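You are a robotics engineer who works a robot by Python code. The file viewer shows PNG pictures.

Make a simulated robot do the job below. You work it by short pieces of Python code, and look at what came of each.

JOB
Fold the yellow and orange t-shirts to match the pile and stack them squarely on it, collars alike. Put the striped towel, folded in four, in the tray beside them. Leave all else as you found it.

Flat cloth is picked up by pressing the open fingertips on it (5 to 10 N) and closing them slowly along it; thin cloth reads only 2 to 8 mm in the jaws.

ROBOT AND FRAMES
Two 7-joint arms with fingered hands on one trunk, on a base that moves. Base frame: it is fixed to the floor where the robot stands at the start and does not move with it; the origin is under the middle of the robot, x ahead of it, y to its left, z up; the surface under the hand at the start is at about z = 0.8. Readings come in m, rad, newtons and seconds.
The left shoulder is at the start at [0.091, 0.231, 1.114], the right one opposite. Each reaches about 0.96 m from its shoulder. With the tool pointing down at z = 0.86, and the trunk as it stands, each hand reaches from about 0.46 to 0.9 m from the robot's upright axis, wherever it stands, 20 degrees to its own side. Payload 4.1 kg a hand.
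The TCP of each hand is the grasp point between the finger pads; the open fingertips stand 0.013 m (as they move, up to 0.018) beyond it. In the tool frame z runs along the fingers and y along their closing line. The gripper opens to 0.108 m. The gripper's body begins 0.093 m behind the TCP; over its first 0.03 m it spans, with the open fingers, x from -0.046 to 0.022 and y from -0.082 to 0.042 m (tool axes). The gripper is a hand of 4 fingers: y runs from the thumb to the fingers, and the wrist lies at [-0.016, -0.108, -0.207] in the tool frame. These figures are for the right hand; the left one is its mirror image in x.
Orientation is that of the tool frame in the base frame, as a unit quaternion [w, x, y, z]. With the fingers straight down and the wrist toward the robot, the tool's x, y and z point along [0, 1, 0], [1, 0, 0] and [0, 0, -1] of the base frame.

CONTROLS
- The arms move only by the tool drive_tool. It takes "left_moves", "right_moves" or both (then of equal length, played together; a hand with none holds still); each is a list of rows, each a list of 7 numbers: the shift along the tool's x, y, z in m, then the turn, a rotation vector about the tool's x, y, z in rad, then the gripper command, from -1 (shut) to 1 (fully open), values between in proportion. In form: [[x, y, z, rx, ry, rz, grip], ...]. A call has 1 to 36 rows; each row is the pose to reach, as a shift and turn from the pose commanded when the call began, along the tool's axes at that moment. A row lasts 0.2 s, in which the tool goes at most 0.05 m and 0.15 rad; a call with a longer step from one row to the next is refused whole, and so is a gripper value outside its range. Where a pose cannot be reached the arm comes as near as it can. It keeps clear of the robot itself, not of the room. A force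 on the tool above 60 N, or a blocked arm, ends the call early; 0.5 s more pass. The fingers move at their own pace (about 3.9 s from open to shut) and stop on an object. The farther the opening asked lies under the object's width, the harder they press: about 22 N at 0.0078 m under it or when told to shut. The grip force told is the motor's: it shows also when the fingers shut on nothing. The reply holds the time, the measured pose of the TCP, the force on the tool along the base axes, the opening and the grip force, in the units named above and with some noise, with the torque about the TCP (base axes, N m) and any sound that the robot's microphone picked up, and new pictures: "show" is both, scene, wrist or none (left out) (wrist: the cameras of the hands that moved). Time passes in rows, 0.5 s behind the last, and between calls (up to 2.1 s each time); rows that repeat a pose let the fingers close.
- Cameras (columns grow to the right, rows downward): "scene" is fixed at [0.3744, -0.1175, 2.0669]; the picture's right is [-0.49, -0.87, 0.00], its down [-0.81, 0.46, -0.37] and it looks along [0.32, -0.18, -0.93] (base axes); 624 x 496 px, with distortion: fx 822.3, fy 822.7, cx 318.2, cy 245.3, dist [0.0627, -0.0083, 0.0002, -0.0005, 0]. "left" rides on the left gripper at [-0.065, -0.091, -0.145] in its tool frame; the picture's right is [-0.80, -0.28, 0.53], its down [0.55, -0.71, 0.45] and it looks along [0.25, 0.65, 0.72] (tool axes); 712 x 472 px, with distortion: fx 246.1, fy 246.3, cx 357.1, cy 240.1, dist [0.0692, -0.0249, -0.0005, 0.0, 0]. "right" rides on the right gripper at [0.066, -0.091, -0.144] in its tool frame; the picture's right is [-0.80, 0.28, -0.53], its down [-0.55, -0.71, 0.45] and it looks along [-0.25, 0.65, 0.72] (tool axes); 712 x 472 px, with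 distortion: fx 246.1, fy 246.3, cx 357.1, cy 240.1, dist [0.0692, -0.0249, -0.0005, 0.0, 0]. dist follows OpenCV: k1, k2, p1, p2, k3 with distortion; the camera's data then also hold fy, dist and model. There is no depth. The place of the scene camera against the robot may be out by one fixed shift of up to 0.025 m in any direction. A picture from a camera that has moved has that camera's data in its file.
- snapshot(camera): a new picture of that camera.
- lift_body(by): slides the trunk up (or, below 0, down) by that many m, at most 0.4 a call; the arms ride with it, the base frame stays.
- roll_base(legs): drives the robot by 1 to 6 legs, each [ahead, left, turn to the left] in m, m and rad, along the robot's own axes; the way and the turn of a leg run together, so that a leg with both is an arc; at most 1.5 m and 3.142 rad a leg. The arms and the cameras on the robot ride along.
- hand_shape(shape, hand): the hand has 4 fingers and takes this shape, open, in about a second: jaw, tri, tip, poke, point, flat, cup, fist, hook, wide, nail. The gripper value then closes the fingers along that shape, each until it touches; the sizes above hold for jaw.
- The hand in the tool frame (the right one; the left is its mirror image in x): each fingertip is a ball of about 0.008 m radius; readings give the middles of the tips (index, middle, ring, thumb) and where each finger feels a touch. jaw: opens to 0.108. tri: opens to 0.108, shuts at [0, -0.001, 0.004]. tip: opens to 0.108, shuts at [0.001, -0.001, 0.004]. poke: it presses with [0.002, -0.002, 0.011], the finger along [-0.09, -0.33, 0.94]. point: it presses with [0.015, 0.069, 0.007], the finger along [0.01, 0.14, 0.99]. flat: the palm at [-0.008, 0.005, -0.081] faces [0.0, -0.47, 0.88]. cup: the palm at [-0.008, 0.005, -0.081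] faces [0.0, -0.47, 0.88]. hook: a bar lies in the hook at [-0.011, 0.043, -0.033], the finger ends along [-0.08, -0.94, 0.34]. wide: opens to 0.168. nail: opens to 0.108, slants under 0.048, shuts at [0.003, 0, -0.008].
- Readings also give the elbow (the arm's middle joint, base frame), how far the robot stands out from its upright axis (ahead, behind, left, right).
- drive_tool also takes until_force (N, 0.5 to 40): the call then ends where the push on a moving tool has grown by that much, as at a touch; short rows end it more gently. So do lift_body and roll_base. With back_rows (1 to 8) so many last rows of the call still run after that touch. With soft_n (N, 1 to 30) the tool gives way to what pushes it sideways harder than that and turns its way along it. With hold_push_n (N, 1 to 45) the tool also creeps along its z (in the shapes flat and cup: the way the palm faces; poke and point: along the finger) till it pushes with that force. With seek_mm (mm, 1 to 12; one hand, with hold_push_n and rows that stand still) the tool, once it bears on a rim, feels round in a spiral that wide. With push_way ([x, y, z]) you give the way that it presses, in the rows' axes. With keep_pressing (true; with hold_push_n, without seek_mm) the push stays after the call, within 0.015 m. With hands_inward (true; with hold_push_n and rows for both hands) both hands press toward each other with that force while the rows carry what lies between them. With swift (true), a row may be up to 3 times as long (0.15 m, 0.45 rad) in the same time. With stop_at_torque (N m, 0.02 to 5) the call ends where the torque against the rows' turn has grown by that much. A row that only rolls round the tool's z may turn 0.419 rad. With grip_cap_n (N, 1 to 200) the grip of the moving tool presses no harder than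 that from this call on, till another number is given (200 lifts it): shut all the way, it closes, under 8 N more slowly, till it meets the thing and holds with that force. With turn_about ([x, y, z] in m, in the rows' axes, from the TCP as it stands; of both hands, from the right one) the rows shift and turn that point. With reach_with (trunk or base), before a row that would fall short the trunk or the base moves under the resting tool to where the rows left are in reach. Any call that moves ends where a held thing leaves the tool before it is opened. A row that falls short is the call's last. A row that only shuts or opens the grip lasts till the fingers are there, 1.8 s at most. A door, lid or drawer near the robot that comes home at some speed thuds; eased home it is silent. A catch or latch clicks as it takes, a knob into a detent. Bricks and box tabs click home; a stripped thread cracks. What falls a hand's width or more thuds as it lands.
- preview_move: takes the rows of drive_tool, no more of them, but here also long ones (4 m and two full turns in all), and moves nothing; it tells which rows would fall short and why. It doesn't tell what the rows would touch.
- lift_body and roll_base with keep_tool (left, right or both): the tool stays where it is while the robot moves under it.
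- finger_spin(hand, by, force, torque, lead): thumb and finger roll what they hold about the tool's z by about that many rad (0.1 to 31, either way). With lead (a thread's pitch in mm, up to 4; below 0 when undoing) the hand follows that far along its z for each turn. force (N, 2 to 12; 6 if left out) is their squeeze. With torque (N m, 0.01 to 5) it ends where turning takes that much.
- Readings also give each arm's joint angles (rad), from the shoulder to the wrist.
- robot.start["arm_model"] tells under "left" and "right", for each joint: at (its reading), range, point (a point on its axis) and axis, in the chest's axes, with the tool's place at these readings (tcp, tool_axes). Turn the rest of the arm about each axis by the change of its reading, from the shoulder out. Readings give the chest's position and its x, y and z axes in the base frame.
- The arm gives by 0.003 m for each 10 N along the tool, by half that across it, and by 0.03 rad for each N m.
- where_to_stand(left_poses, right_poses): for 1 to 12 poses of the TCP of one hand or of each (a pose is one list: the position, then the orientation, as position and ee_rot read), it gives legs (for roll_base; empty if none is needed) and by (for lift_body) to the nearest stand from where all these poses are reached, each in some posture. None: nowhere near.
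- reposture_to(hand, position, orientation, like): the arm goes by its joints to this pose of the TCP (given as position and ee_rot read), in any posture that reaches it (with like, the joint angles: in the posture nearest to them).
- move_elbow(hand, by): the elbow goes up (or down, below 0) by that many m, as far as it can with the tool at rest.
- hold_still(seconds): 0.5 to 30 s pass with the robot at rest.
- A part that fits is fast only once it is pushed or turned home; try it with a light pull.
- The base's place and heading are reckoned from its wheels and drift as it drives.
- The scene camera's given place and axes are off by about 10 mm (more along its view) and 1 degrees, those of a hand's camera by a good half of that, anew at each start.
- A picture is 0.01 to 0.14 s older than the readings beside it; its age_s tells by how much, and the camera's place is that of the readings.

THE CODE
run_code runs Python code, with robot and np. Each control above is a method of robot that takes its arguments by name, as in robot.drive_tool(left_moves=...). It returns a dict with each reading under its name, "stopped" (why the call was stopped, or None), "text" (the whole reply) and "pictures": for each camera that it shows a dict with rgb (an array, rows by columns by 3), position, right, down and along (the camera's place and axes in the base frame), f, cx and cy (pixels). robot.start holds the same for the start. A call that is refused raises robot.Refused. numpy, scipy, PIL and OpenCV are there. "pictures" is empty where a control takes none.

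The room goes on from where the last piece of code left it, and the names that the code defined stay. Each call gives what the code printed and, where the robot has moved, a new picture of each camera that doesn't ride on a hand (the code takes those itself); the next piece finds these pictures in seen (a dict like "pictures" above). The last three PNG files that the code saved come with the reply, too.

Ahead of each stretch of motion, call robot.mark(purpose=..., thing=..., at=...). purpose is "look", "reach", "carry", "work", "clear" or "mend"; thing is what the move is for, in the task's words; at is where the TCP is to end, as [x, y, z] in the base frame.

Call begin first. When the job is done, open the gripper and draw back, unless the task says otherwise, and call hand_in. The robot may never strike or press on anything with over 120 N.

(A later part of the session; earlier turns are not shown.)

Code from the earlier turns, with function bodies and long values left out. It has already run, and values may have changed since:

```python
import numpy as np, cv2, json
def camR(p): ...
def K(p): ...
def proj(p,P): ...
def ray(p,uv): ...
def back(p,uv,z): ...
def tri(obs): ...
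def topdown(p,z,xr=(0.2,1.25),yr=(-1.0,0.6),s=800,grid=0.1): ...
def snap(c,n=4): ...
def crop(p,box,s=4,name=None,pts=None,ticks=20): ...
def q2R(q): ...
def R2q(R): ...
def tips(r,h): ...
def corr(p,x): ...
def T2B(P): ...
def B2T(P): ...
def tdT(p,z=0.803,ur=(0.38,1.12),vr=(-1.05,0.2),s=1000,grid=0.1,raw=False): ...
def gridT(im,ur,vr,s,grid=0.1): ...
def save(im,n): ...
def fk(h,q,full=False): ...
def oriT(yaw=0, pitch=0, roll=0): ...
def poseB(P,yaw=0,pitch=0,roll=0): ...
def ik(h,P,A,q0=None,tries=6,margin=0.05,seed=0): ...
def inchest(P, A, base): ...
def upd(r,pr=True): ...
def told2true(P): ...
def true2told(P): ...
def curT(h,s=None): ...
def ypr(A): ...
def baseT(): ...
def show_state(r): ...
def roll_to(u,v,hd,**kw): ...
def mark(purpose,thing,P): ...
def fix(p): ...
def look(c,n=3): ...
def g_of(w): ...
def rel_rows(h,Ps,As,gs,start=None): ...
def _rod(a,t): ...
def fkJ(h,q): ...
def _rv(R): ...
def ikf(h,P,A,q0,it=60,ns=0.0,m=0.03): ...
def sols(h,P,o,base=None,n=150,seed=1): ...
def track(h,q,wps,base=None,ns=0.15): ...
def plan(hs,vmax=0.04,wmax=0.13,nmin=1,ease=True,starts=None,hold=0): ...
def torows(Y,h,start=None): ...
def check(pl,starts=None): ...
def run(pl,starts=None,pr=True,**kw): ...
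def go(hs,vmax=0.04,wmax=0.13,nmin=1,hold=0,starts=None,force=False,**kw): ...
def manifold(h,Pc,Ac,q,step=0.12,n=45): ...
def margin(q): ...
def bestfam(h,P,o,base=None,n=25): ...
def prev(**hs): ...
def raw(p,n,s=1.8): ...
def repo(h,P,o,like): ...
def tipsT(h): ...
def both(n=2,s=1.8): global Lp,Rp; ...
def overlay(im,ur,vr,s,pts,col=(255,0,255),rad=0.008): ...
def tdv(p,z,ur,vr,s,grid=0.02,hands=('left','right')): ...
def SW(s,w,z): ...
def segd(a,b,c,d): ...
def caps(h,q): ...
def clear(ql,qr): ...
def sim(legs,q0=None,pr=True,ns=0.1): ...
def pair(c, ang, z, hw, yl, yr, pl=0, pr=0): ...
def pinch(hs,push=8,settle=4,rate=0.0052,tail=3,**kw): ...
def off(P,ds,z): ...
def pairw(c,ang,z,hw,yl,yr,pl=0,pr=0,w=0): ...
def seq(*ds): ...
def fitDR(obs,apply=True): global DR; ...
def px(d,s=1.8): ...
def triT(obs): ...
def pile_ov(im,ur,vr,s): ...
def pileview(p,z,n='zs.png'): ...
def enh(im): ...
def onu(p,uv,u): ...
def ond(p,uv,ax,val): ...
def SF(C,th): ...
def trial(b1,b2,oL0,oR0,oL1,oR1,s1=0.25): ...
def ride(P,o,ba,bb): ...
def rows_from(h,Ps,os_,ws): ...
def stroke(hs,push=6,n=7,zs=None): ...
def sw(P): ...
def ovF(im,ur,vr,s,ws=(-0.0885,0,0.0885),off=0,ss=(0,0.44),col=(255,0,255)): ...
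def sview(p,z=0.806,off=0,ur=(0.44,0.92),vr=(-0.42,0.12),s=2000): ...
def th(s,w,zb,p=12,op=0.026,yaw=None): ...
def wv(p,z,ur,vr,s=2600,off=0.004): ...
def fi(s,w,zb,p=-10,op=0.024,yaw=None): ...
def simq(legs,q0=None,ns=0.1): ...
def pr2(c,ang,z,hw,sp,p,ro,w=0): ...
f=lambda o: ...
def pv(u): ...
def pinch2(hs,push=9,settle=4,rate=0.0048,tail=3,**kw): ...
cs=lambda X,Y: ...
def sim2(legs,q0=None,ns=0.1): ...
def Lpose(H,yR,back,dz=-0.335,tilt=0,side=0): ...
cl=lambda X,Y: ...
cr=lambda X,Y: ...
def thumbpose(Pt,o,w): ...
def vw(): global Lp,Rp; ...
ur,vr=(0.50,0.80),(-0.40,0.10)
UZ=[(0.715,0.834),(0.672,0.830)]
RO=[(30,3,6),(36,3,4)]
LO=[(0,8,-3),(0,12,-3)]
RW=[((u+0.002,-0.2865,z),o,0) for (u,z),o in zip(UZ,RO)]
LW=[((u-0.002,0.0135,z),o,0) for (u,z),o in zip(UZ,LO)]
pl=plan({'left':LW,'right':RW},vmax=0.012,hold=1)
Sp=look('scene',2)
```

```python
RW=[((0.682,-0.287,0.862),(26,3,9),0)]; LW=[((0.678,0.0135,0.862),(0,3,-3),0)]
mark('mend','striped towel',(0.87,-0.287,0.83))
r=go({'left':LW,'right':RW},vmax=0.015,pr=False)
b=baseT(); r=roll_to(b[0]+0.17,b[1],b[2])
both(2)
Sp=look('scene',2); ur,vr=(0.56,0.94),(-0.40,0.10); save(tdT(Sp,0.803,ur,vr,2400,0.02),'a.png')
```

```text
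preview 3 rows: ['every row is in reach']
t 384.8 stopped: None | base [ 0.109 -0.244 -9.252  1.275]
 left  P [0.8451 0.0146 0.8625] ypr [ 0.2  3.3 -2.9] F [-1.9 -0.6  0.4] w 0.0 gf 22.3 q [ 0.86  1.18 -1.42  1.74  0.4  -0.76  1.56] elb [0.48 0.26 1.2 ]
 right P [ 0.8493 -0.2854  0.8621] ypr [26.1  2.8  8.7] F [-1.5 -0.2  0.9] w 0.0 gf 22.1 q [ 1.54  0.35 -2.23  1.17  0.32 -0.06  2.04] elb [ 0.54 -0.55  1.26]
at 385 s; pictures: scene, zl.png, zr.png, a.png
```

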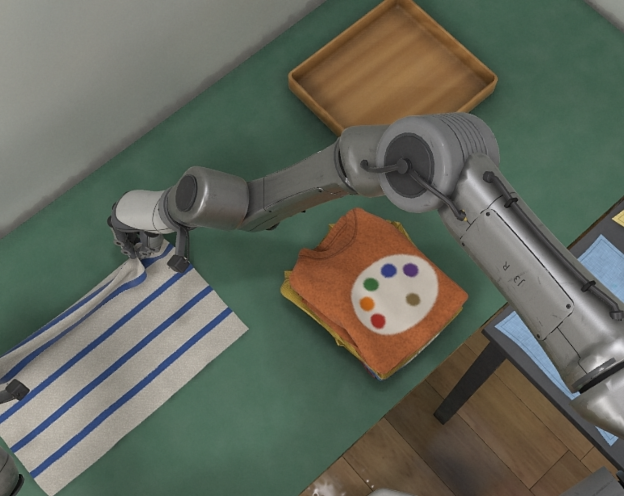

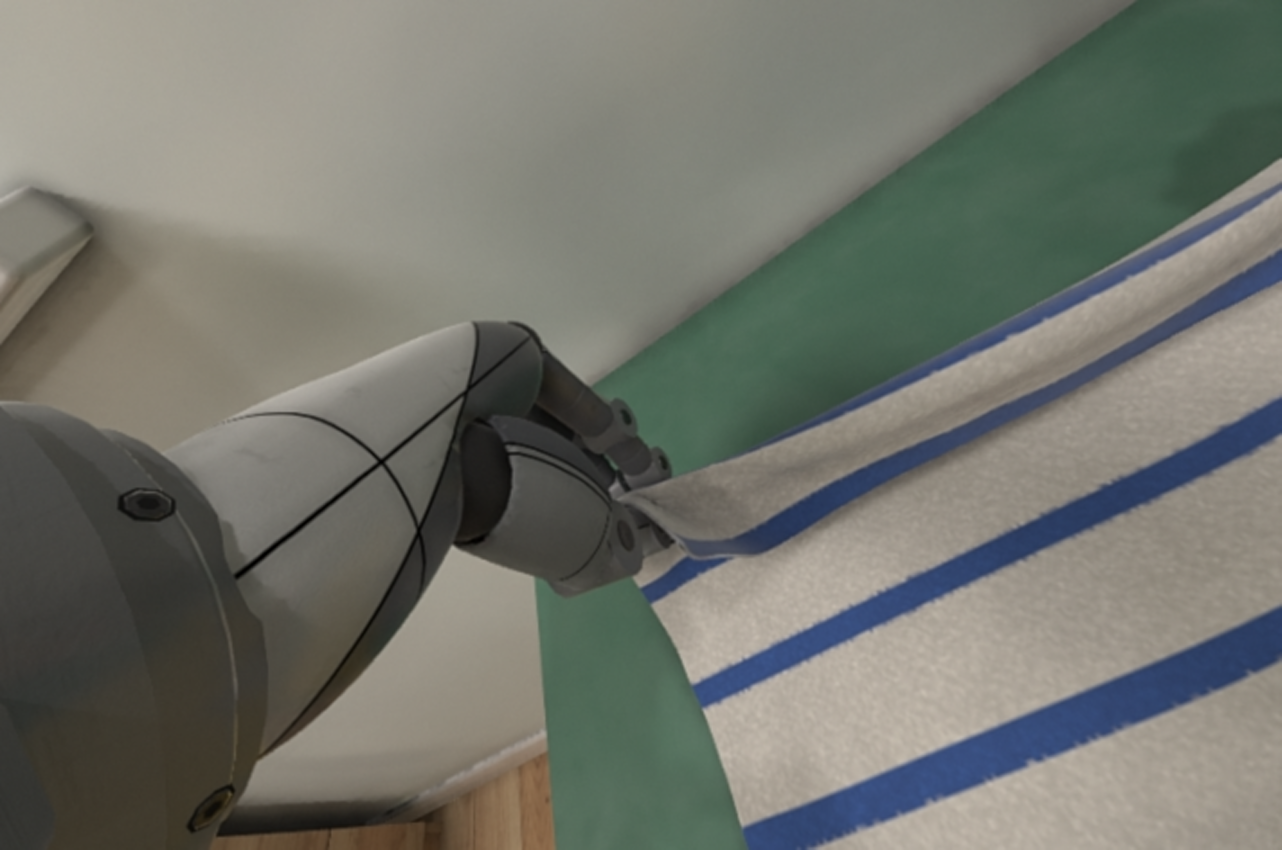

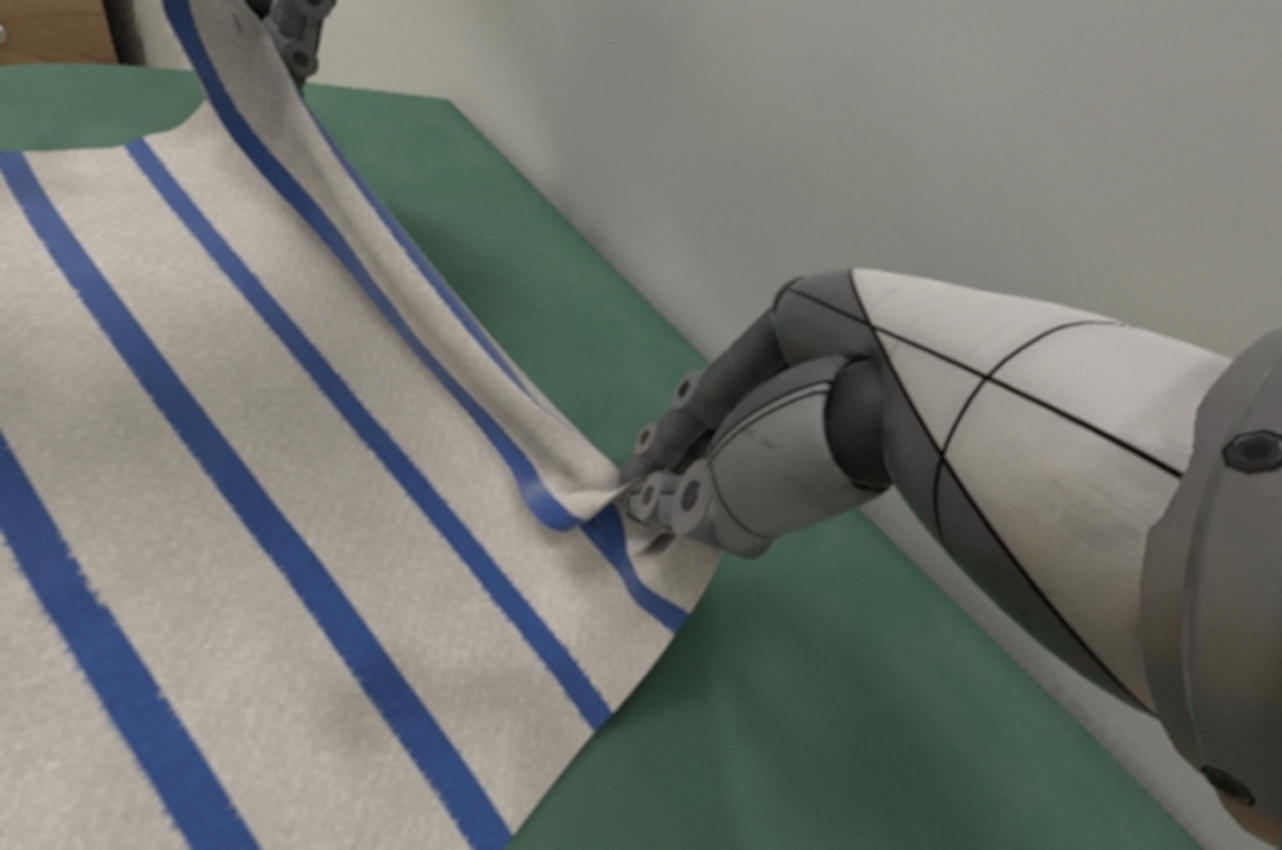

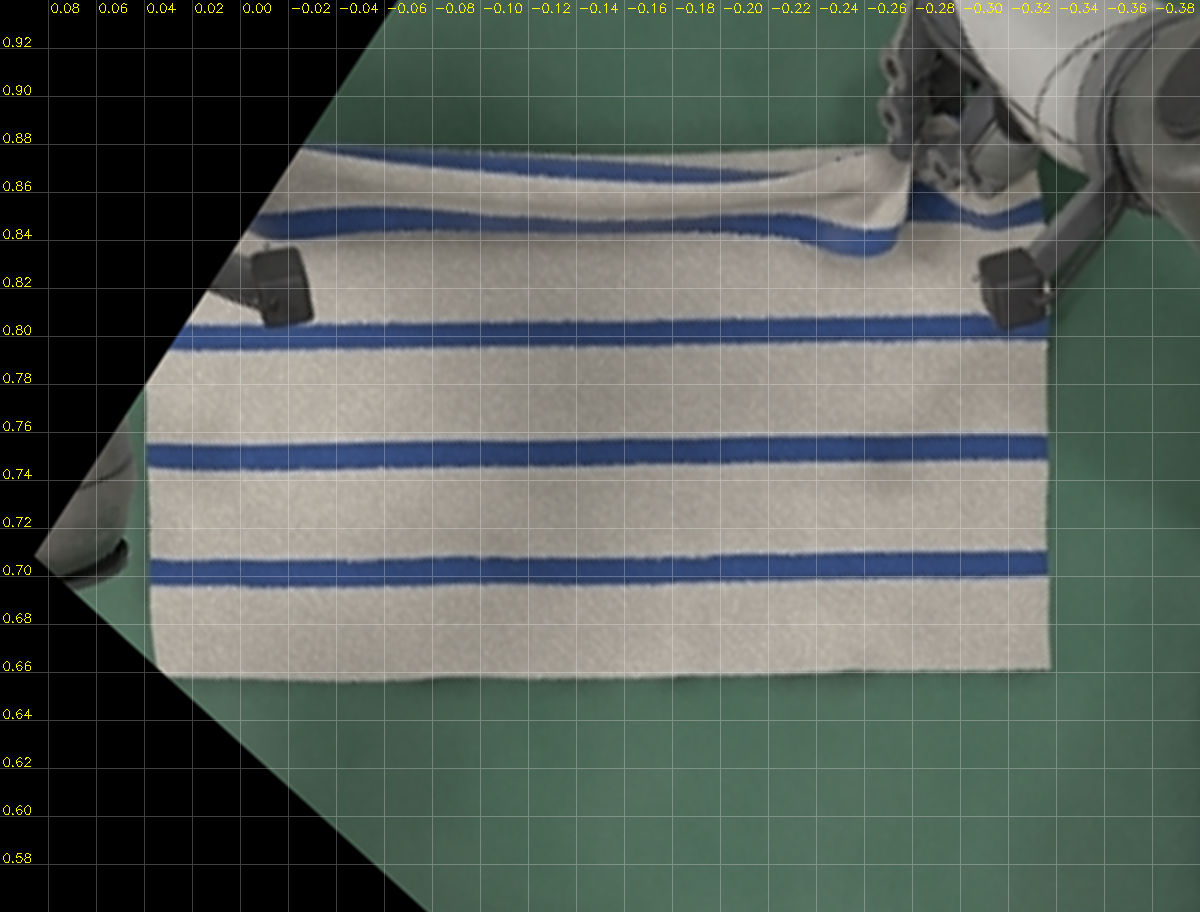

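```python
RW=[((0.872,-0.2855,0.842),(24,2,6),0),((0.888,-0.2855,0.828),(22,0,4),0),((0.899,-0.282,0.829),(20,-2,3),0.028),((0.903,-0.28,0.850),(16,-2,2),0.044),((0.875,-0.27,0.885),(8,0,1),0.046),((0.812,-0.262,0.87),(0,2,0),0.046)]
LW=[((0.869,0.0145,0.842),(0,0,-3),0),((0.885,0.0145,0.828),(0,-3,-2),0),((0.907,0.0145,0.829),(0,-4,-2),0.028),((0.925,0.0145,0.850),(0,-4,-1),0.044),((0.89,0.0,0.895),(0,0,0),0.046),((0.812,-0.03,0.87),(0,2,0),0.046)]
pl=plan({'left':LW,'right':RW},vmax=0.022,hold=1)
mark('clear','striped towel',RW[-1][0])
if check(pl): r=run(pl)
both(2)
Sp=look('scene',2); ur,vr=(0.62,1.0),(-0.40,0.10); save(tdT(Sp,0.803,ur,vr,2400,0.02),'a.png')
```

```text
preview 20 rows: ['right hand would fall short: row 12, 13, 14, 15, 16, 17, 18, 19, 20 (row 12: joint 3, 7 at its end (1 is at the shoulder); short by 0.009 m and 0.035 rad; another posture of the arm reaches the last pose; with reach_with the robot looks for a place from which the rows are in reach)']
at 385 s; pictures: scene, zl.png, zr.png, a.png
```

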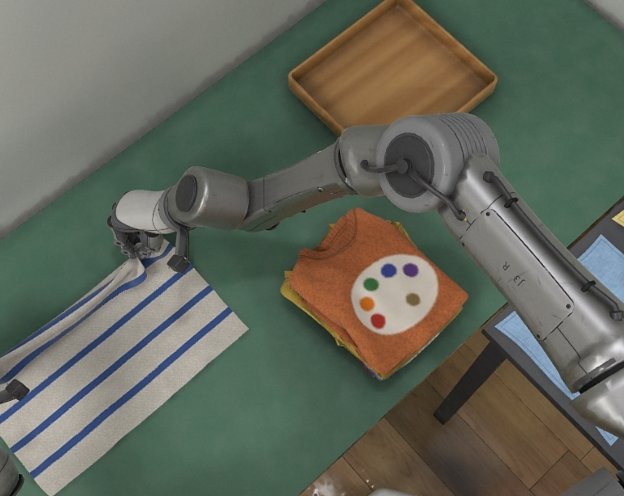

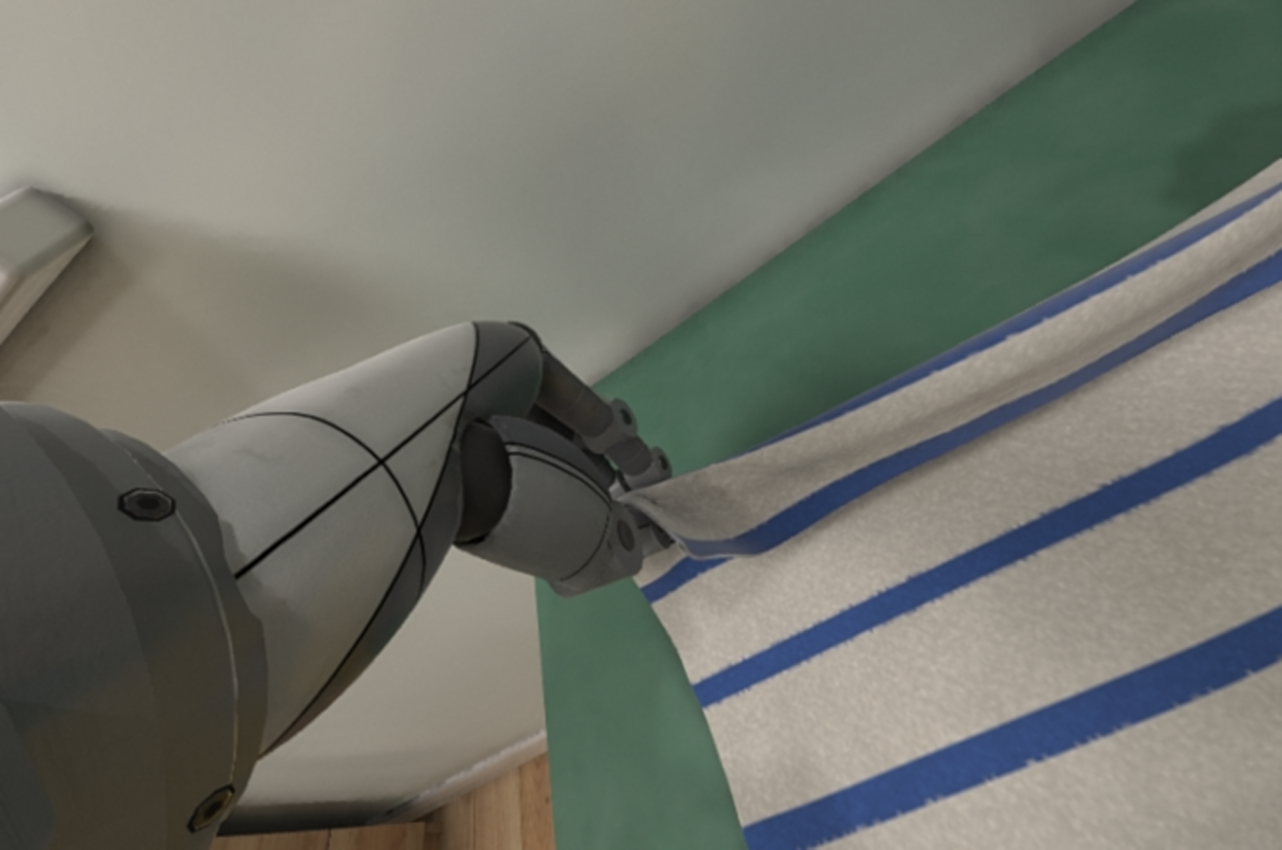

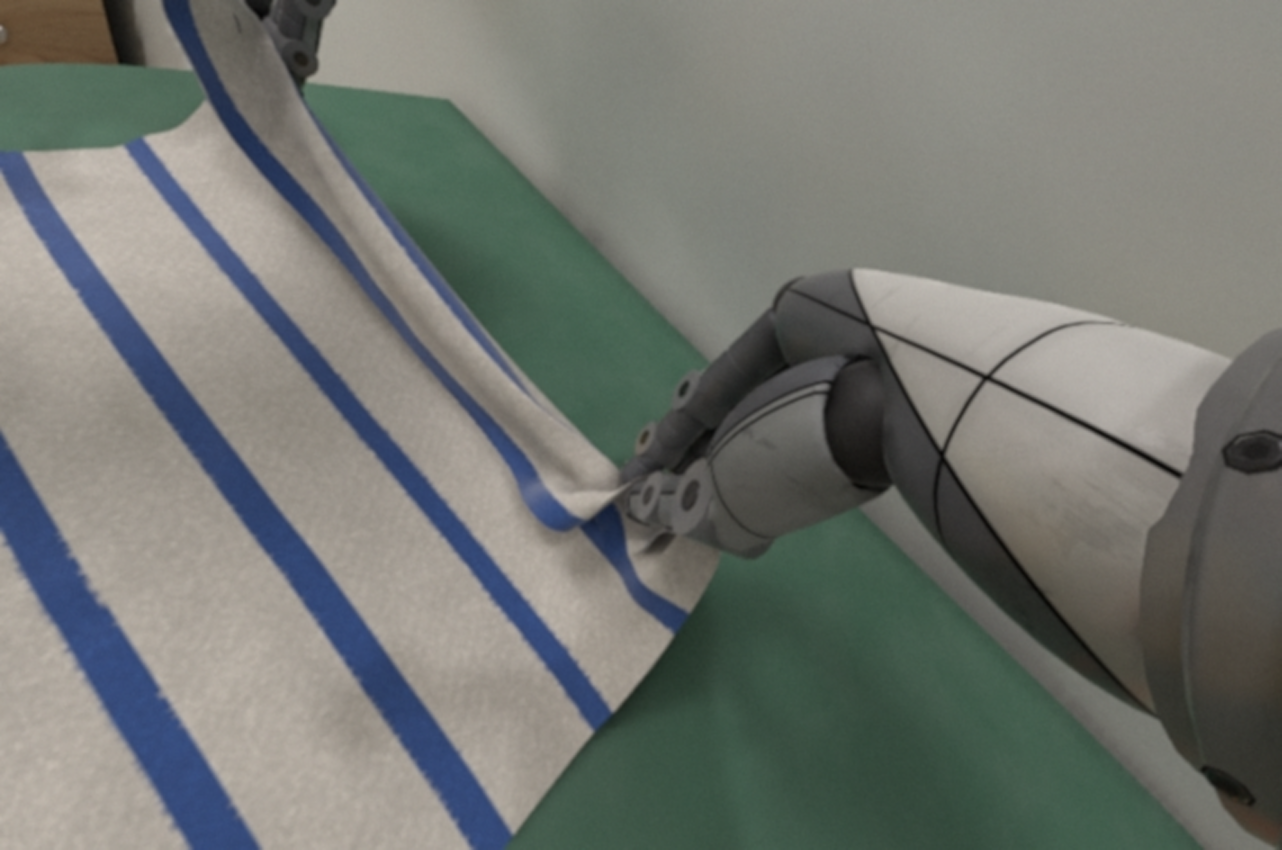

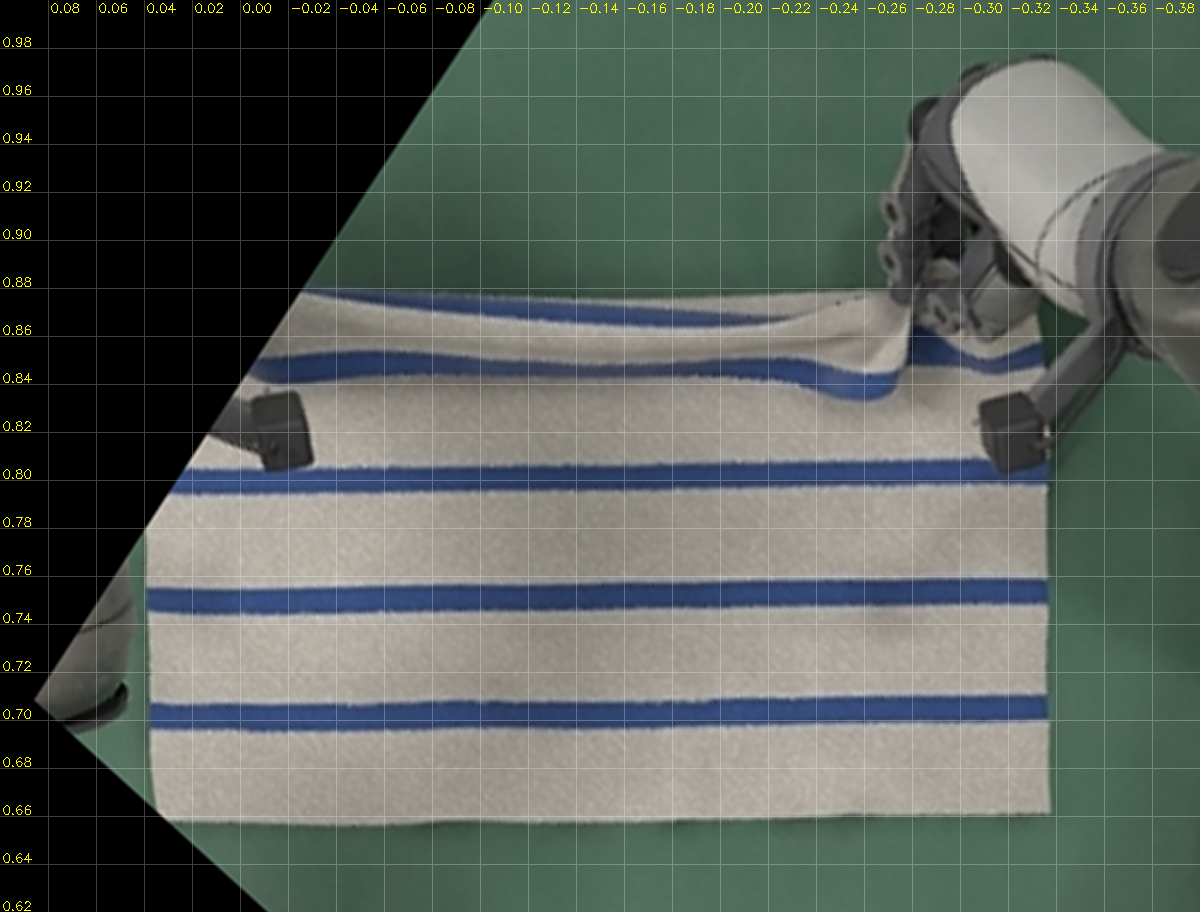

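```python
ok=False
for RW in ([((0.870,-0.2855,0.842),(26,-2,6),0),((0.884,-0.2855,0.828),(26,-5,4),0),((0.893,-0.281,0.829),(26,-6,3),0.028),((0.893,-0.279,0.850),(26,-6,2),0.044),((0.86,-0.27,0.885),(20,-4,0),0.046),((0.812,-0.262,0.87),(0,2,0),0.046)],
           [((0.870,-0.2855,0.842),(28,0,3),0),((0.884,-0.2855,0.828),(28,0,0),0),((0.893,-0.281,0.829),(28,0,0),0.028),((0.893,-0.279,0.850),(28,0,0),0.044),((0.85,-0.27,0.885),(26,-3,0),0.046),((0.812,-0.262,0.87),(0,2,0),0.046)]):
    pl=plan({'left':LW,'right':RW},vmax=0.022,hold=1)
    if check(pl): ok=True; break
if ok:
    mark('clear','striped towel',RW[-1][0]); r=run(pl)
    both(2)
    Sp=look('scene',2); save(tdT(Sp,0.803,ur,vr,2400,0.02),'a.png')
```

```text
preview 20 rows: ['right hand would fall short: row 15, 16, 17, 18, 19, 20 (row 15: joint 3, 7 at its end (1 is at the shoulder); short by 0.012 m and 0.07 rad; another posture of the arm reaches the last pose; with reach_with the robot looks for a place from which the rows are in reach)']
preview 20 rows: ['right hand would fall short: row 16, 17, 18 (row 16: joint 3, 7 at its end (1 is at the shoulder); short by 0.006 m and 0.052 rad; another posture of the arm reaches the last pose; with reach_with the robot looks for a place from which the rows are in reach)']
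at 385 s; pictures: scene
```

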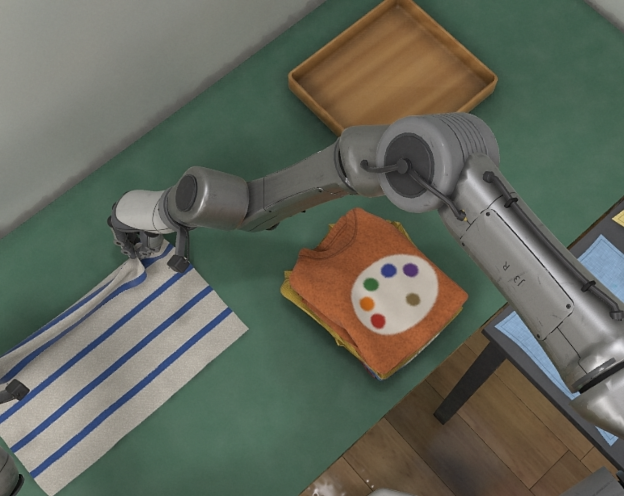

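```python
ok=False
for RW in ([((0.860,-0.2855,0.850),(12,0,1),0),((0.884,-0.2855,0.828),(4,-2,0),0),((0.895,-0.284,0.829),(2,-3,0),0.028),((0.897,-0.282,0.850),(0,-3,0),0.044),((0.87,-0.273,0.885),(0,-1,0),0.046),((0.812,-0.262,0.87),(0,2,0),0.046)],
           [((0.853,-0.2855,0.855),(8,-4,-2),0),((0.884,-0.2855,0.828),(-4,-5,-2),0),((0.895,-0.285,0.829),(-5,-5,-2),0.028),((0.897,-0.283,0.850),(-5,-5,-2),0.044),((0.87,-0.273,0.885),(-3,-1,0),0.046),((0.812,-0.262,0.87),(0,2,0),0.046)]):
    LW[0]=((RW[0][0][0]-0.003,0.0145,RW[0][0][2]),(0,0,-3),0)
    pl=plan({'left':LW,'right':RW},vmax=0.022,wmax=0.1,hold=1)
    if check(pl): ok=True; break
if ok:
    mark('clear','striped towel',RW[-1][0]); r=run(pl)
    both(2)
    Sp=look('scene',2); save(tdT(Sp,0.803,ur,vr,2400,0.02),'a.png')
```

```text
preview 22 rows: ['every row is in reach']
t 389.5 stopped: None | base [ 0.109 -0.244 -9.252  1.275]
 left  P [ 0.8121 -0.0303  0.8704] ypr [-0.1  2.2 -0. ] F [-0.7 -0.2  0.3] w 0.0459 gf 0.0 q [ 0.93  1.14 -1.48  1.87  0.39 -0.94  1.63] elb [0.5  0.24 1.2 ]
 right P [ 0.8116 -0.2621  0.8699] ypr [0.  2.2 0.2] F [-0.9 -0.3  0.5] w 0.0436 gf 0.2 q [ 1.56  0.29 -2.06  1.47  0.69 -0.83  1.99] elb [ 0.55 -0.52  1.27]
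  > left joints allow a turn about the tool's z of: [6.283, -1.92]
  > right joints allow a turn about the tool's z of: [1.222, -1.745]
at 390 s; pictures: scene, zl.png, zr.png, a.png
```

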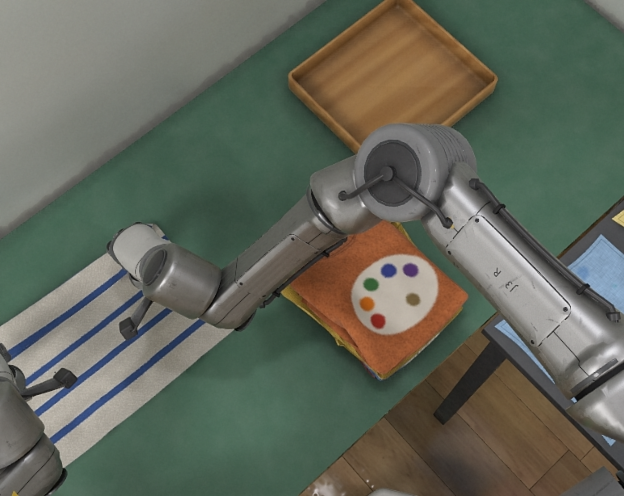

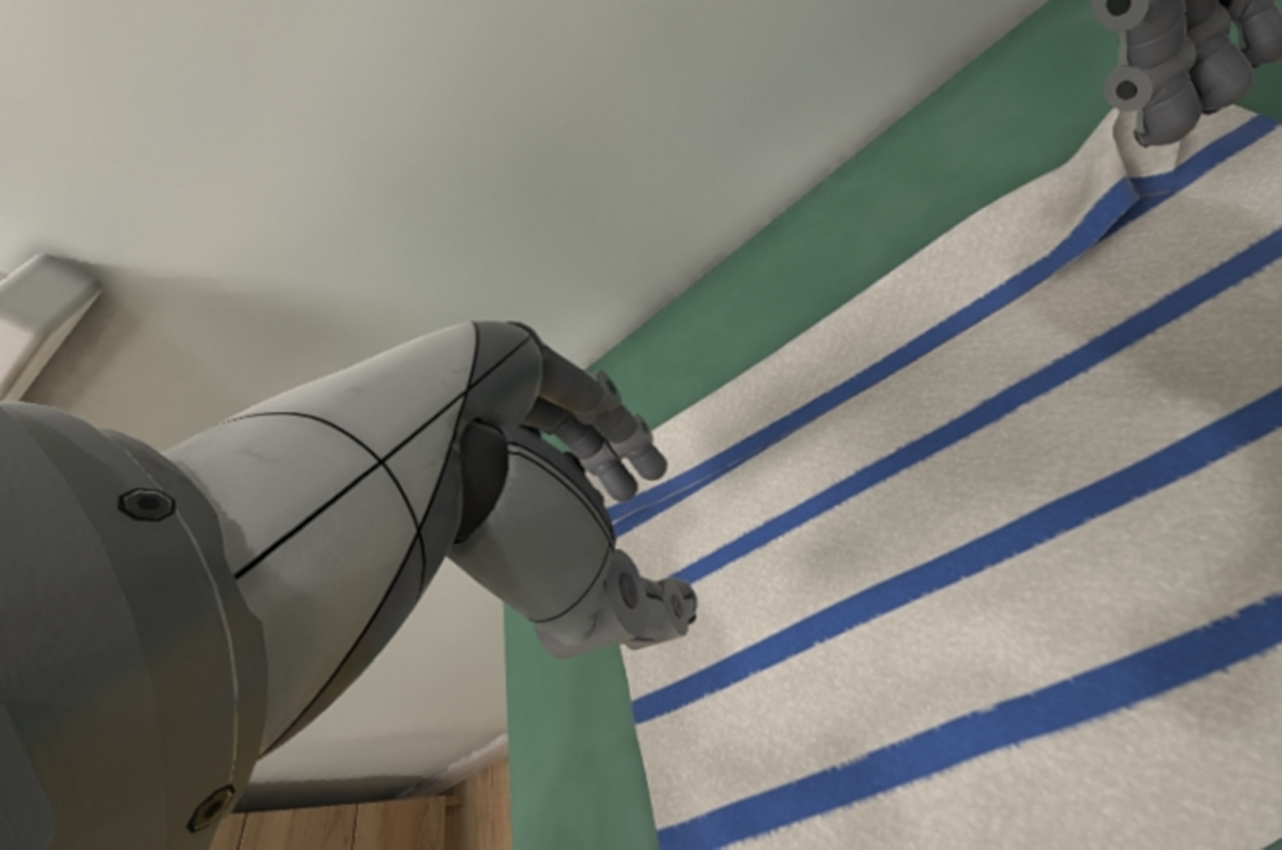

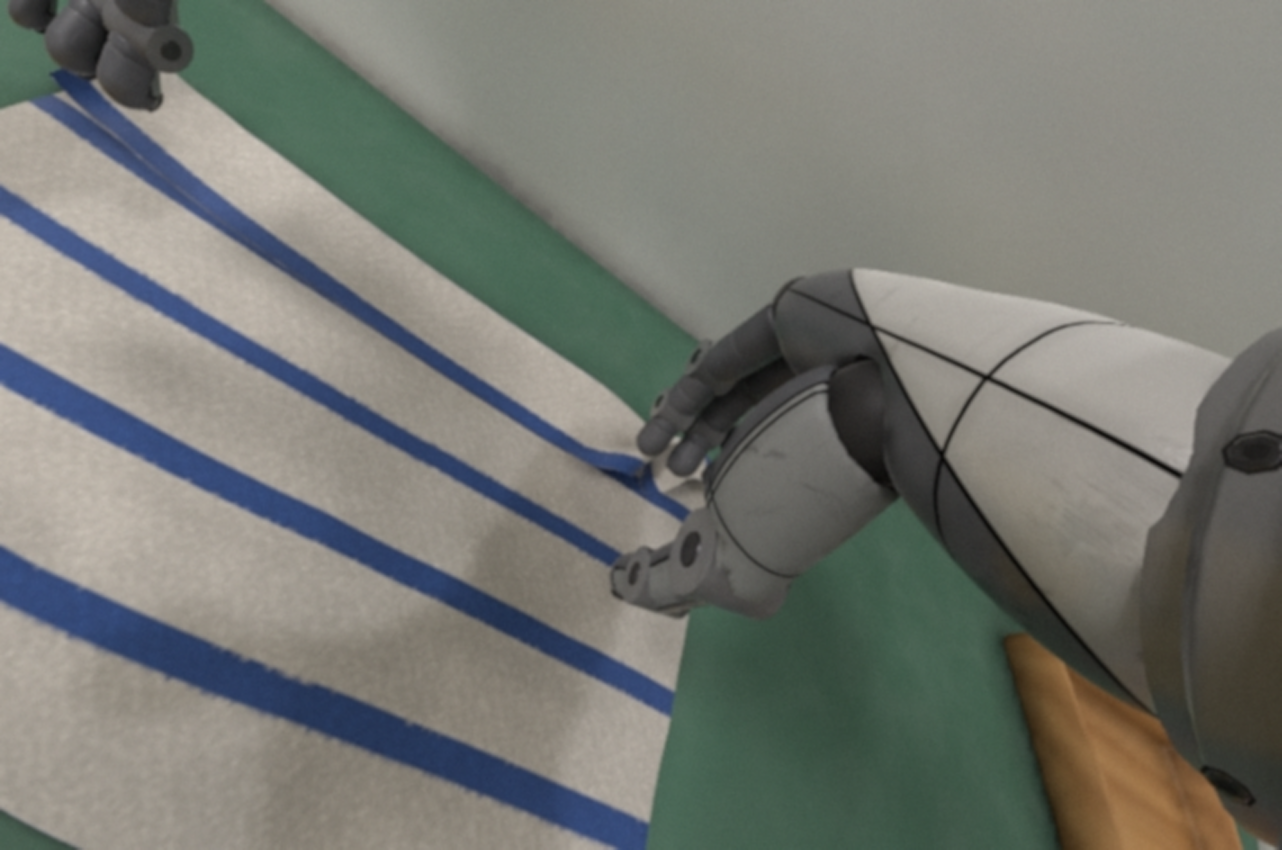

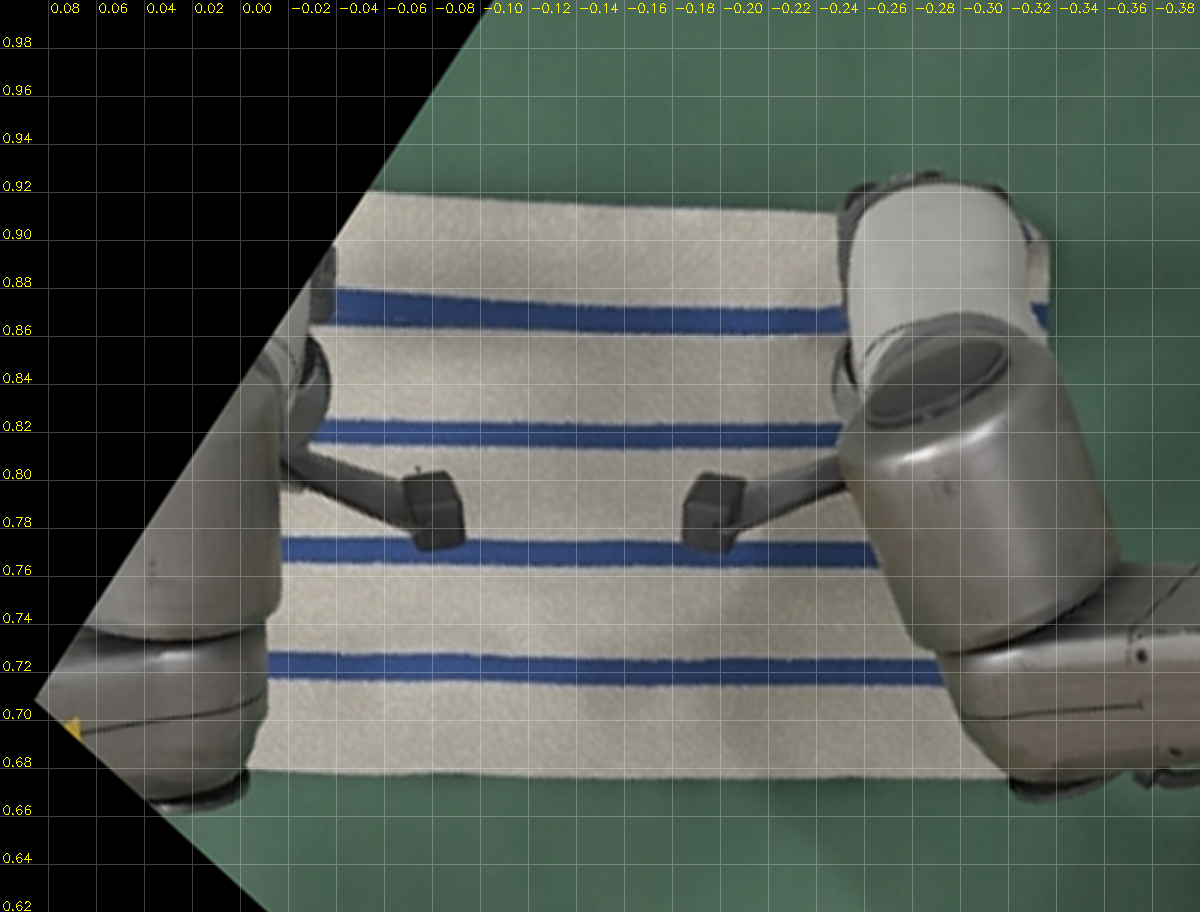

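```python
Lp,Rp=look('left',3),look('right',3)
save(tdv(Lp,0.802,(0.72,0.94),(-0.20,0.08),4000,0.02,('left',)),'a.png'); save(tdv(Rp,0.802,(0.72,0.94),(-0.36,-0.08),4000,0.02,('right',)),'b.png')
def edges_u(p,v,ur=(0.66,0.93),z=0.802):
    us=np.arange(ur[0],ur[1],0.0005); out=[]
    X=np.stack([np.repeat(us,5),np.tile(v+np.arange(-2,3)*0.001,len(us)),np.full(5*len(us),z)],1)
    q=proj(p,T2B(X)).astype(np.float32); c=cv2.remap(p['rgb'],q[:,0].reshape(-1,5),q[:,1].reshape(-1,5),cv2.INTER_LINEAR).astype(float).mean(1)
    s=(c[:,2]-c[:,0])/(c.sum(1)+1); m=s>0.06; i=np.nonzero(np.diff(m.astype(int)))[0]
    return np.round(us[i]+0.00025,4)
for v in(0.0,-0.05,-0.1,-0.15,-0.2,-0.24): print(v,'L',edges_u(Lp,v),'R',edges_u(Rp,v),'S',edges_u(Sp,v))
print(tipsT('left'),tipsT('right'))
```

```text
0.0 L [0.7192 0.7302 0.7677 0.7777 0.8657 0.8862] R [0.8207 0.8252 0.8647 0.8857] S []
-0.05 L [0.7182 0.7287 0.7662 0.7772 0.8157 0.8257 0.8642 0.8792] R [0.7752 0.7757 0.8147 0.8247 0.8632 0.8787] S [0.7167 0.7277 0.7652 0.7767 0.8152 0.8257 0.8642 0.8802]
-0.1 L [0.7177 0.7282 0.7657 0.7767 0.8152 0.8247 0.8637 0.8757] R [0.7647 0.7752 0.8137 0.8237 0.8627 0.8747] S [0.7162 0.7277 0.7647 0.7762 0.8142 0.8247 0.8637 0.8762]
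-0.15 L [0.7167 0.7277 0.7657 0.7762 0.8142 0.8237 0.8622 0.8732] R [0.7152 0.7262 0.7642 0.7747 0.8127 0.8227 0.8612 0.8722] S [0.7147 0.7262 0.7642 0.7752 0.8132 0.8237 0.8617 0.8732]
-0.2 L [0.7652 0.7762 0.8147 0.8247 0.8617 0.8727] R [0.7152 0.7262 0.7637 0.7742 0.8132 0.8227 0.8602 0.8717] S [0.7147 0.7262 0.7637 0.7717 0.8137 0.8237 0.8607 0.8727]
-0.24 L [0.8152 0.8247 0.8632 0.8732] R [0.7152 0.7262 0.7637 0.7742 0.8137 0.8232 0.8617 0.8717] S [0.7152 0.7257 0.7642 0.7747 0.8142 0.8242 0.8612 0.8717]
[[ 0.8431 -0.0378  0.8672]
 [ 0.8435 -0.0206  0.8675]
 [ 0.8431 -0.0037  0.8714]
 [ 0.7814 -0.0269  0.8661]] [[ 0.8424 -0.2529  0.8673]
 [ 0.8421 -0.2724  0.8674]
 [ 0.8439 -0.2889  0.87  ]
 [ 0.7804 -0.2652  0.865 ]]
at 390 s; pictures: a.png, b.png
```

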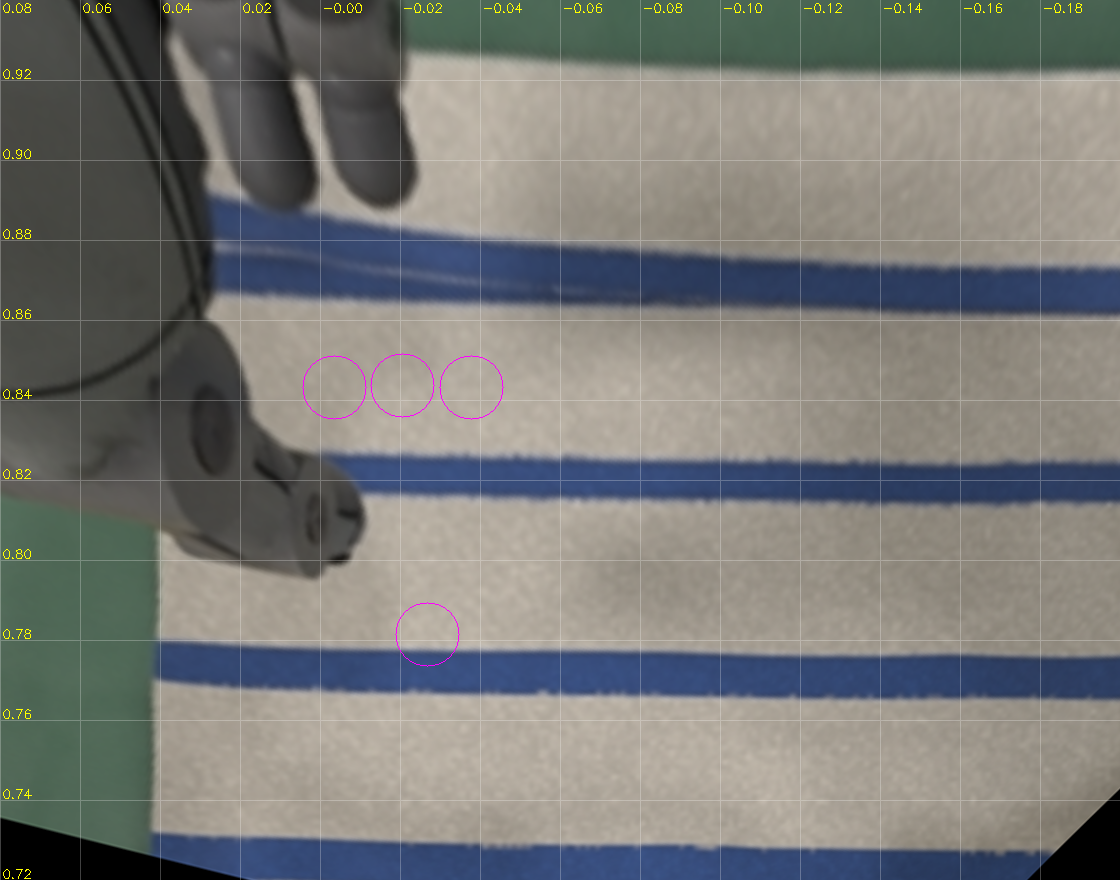

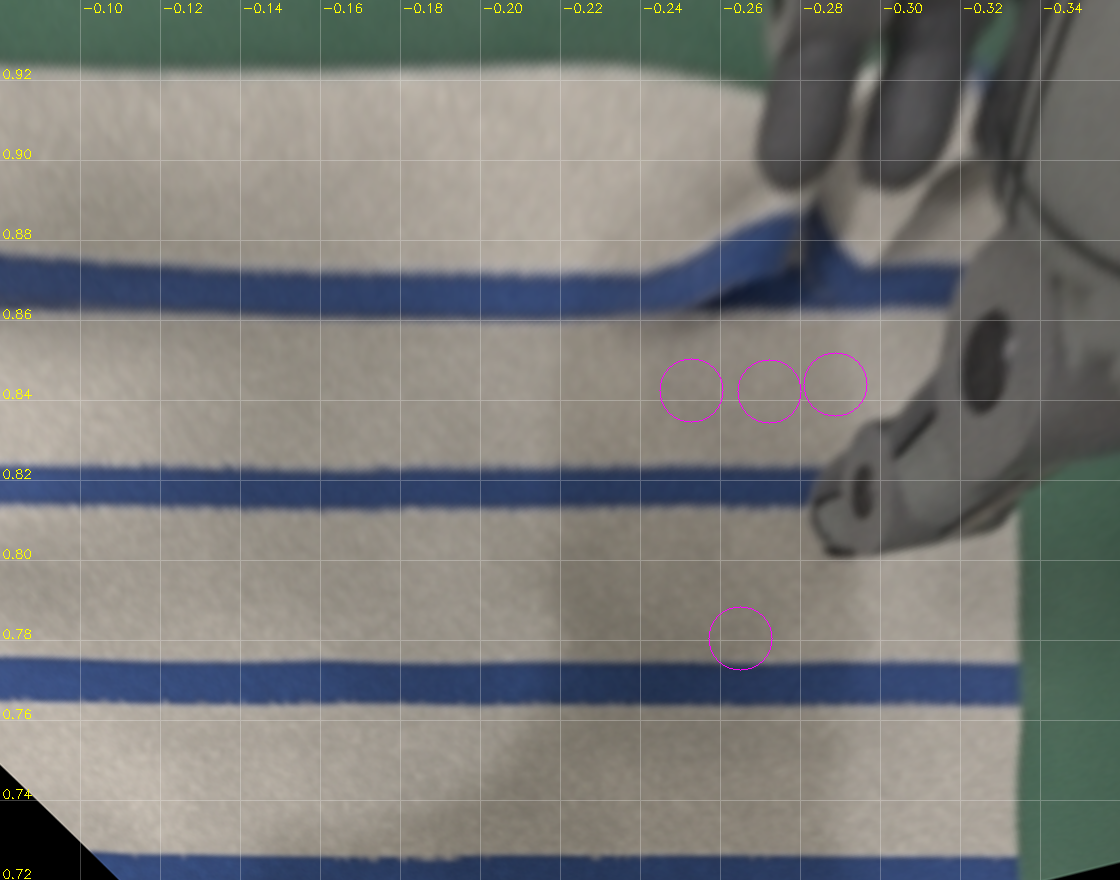

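```python
mark('reach','striped towel',(0.8235,-0.262,0.8135))
r=go({'left':[((0.8258,-0.034,0.833),(0,2,0),0.046)],'right':[((0.8237,-0.262,0.833),(0,2,0),0.046)]},vmax=0.02,pr=False)
print(tipsT('left'),tipsT('right'))
r=pinch2({'left':((0,0,-0.0195),0,1.0),'right':((0,0,-0.0195),0,1.0)},push=9,settle=4)
both(2)
```

```text
preview 3 rows: ['every row is in reach']
[[ 0.8571 -0.0408  0.8291]
 [ 0.8575 -0.0236  0.8294]
 [ 0.8571 -0.0067  0.8333]
 [ 0.7954 -0.0299  0.8282]] [[ 0.8544 -0.2519  0.8304]
 [ 0.8542 -0.2714  0.8305]
 [ 0.856  -0.2879  0.8331]
 [ 0.7925 -0.2643  0.8285]]
t 393.5 stopped: stopped in row 9 (right hand): the held thing left the tool; the commanded pose is now the measured one | base [ 0.109 -0.244 -9.252  1.276]
 left  P [ 0.8262 -0.0344  0.8132] ypr [-0.1  2.6  0. ] F [0.1 0.1 4.9] w 0.0248 gf 3.6 q [ 0.84  1.03 -1.46  1.7   0.3  -0.87  1.63] elb [0.5  0.22 1.16]
 right P [ 0.8258 -0.2611  0.8142] ypr [ 0.1  2.9 -0. ] F [ 0.  -0.4 10.1] w 0.037 gf 0.1 q [ 1.45  0.2  -2.09  1.27  0.63 -0.76  1.97] elb [ 0.54 -0.5   1.22]
  > left_mean force: [-0.89, 2.46, 10.71]
  > left_touch: [-, -, -, [-0.0041, -0.0171, 0.0122]]
  > right_mean force: [-0.93, -1.68, 4.78]
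  > left joints allow a turn about the tool's z of: [2.269, -1.222]
  > right joints allow a turn about the tool's z of: [1.047, -1.396]
  > stopped in row 9 (right hand): the held thing left the tool; the commanded pose is now the measured one
at 394 s; pictures: scene, zl.png, zr.png
```

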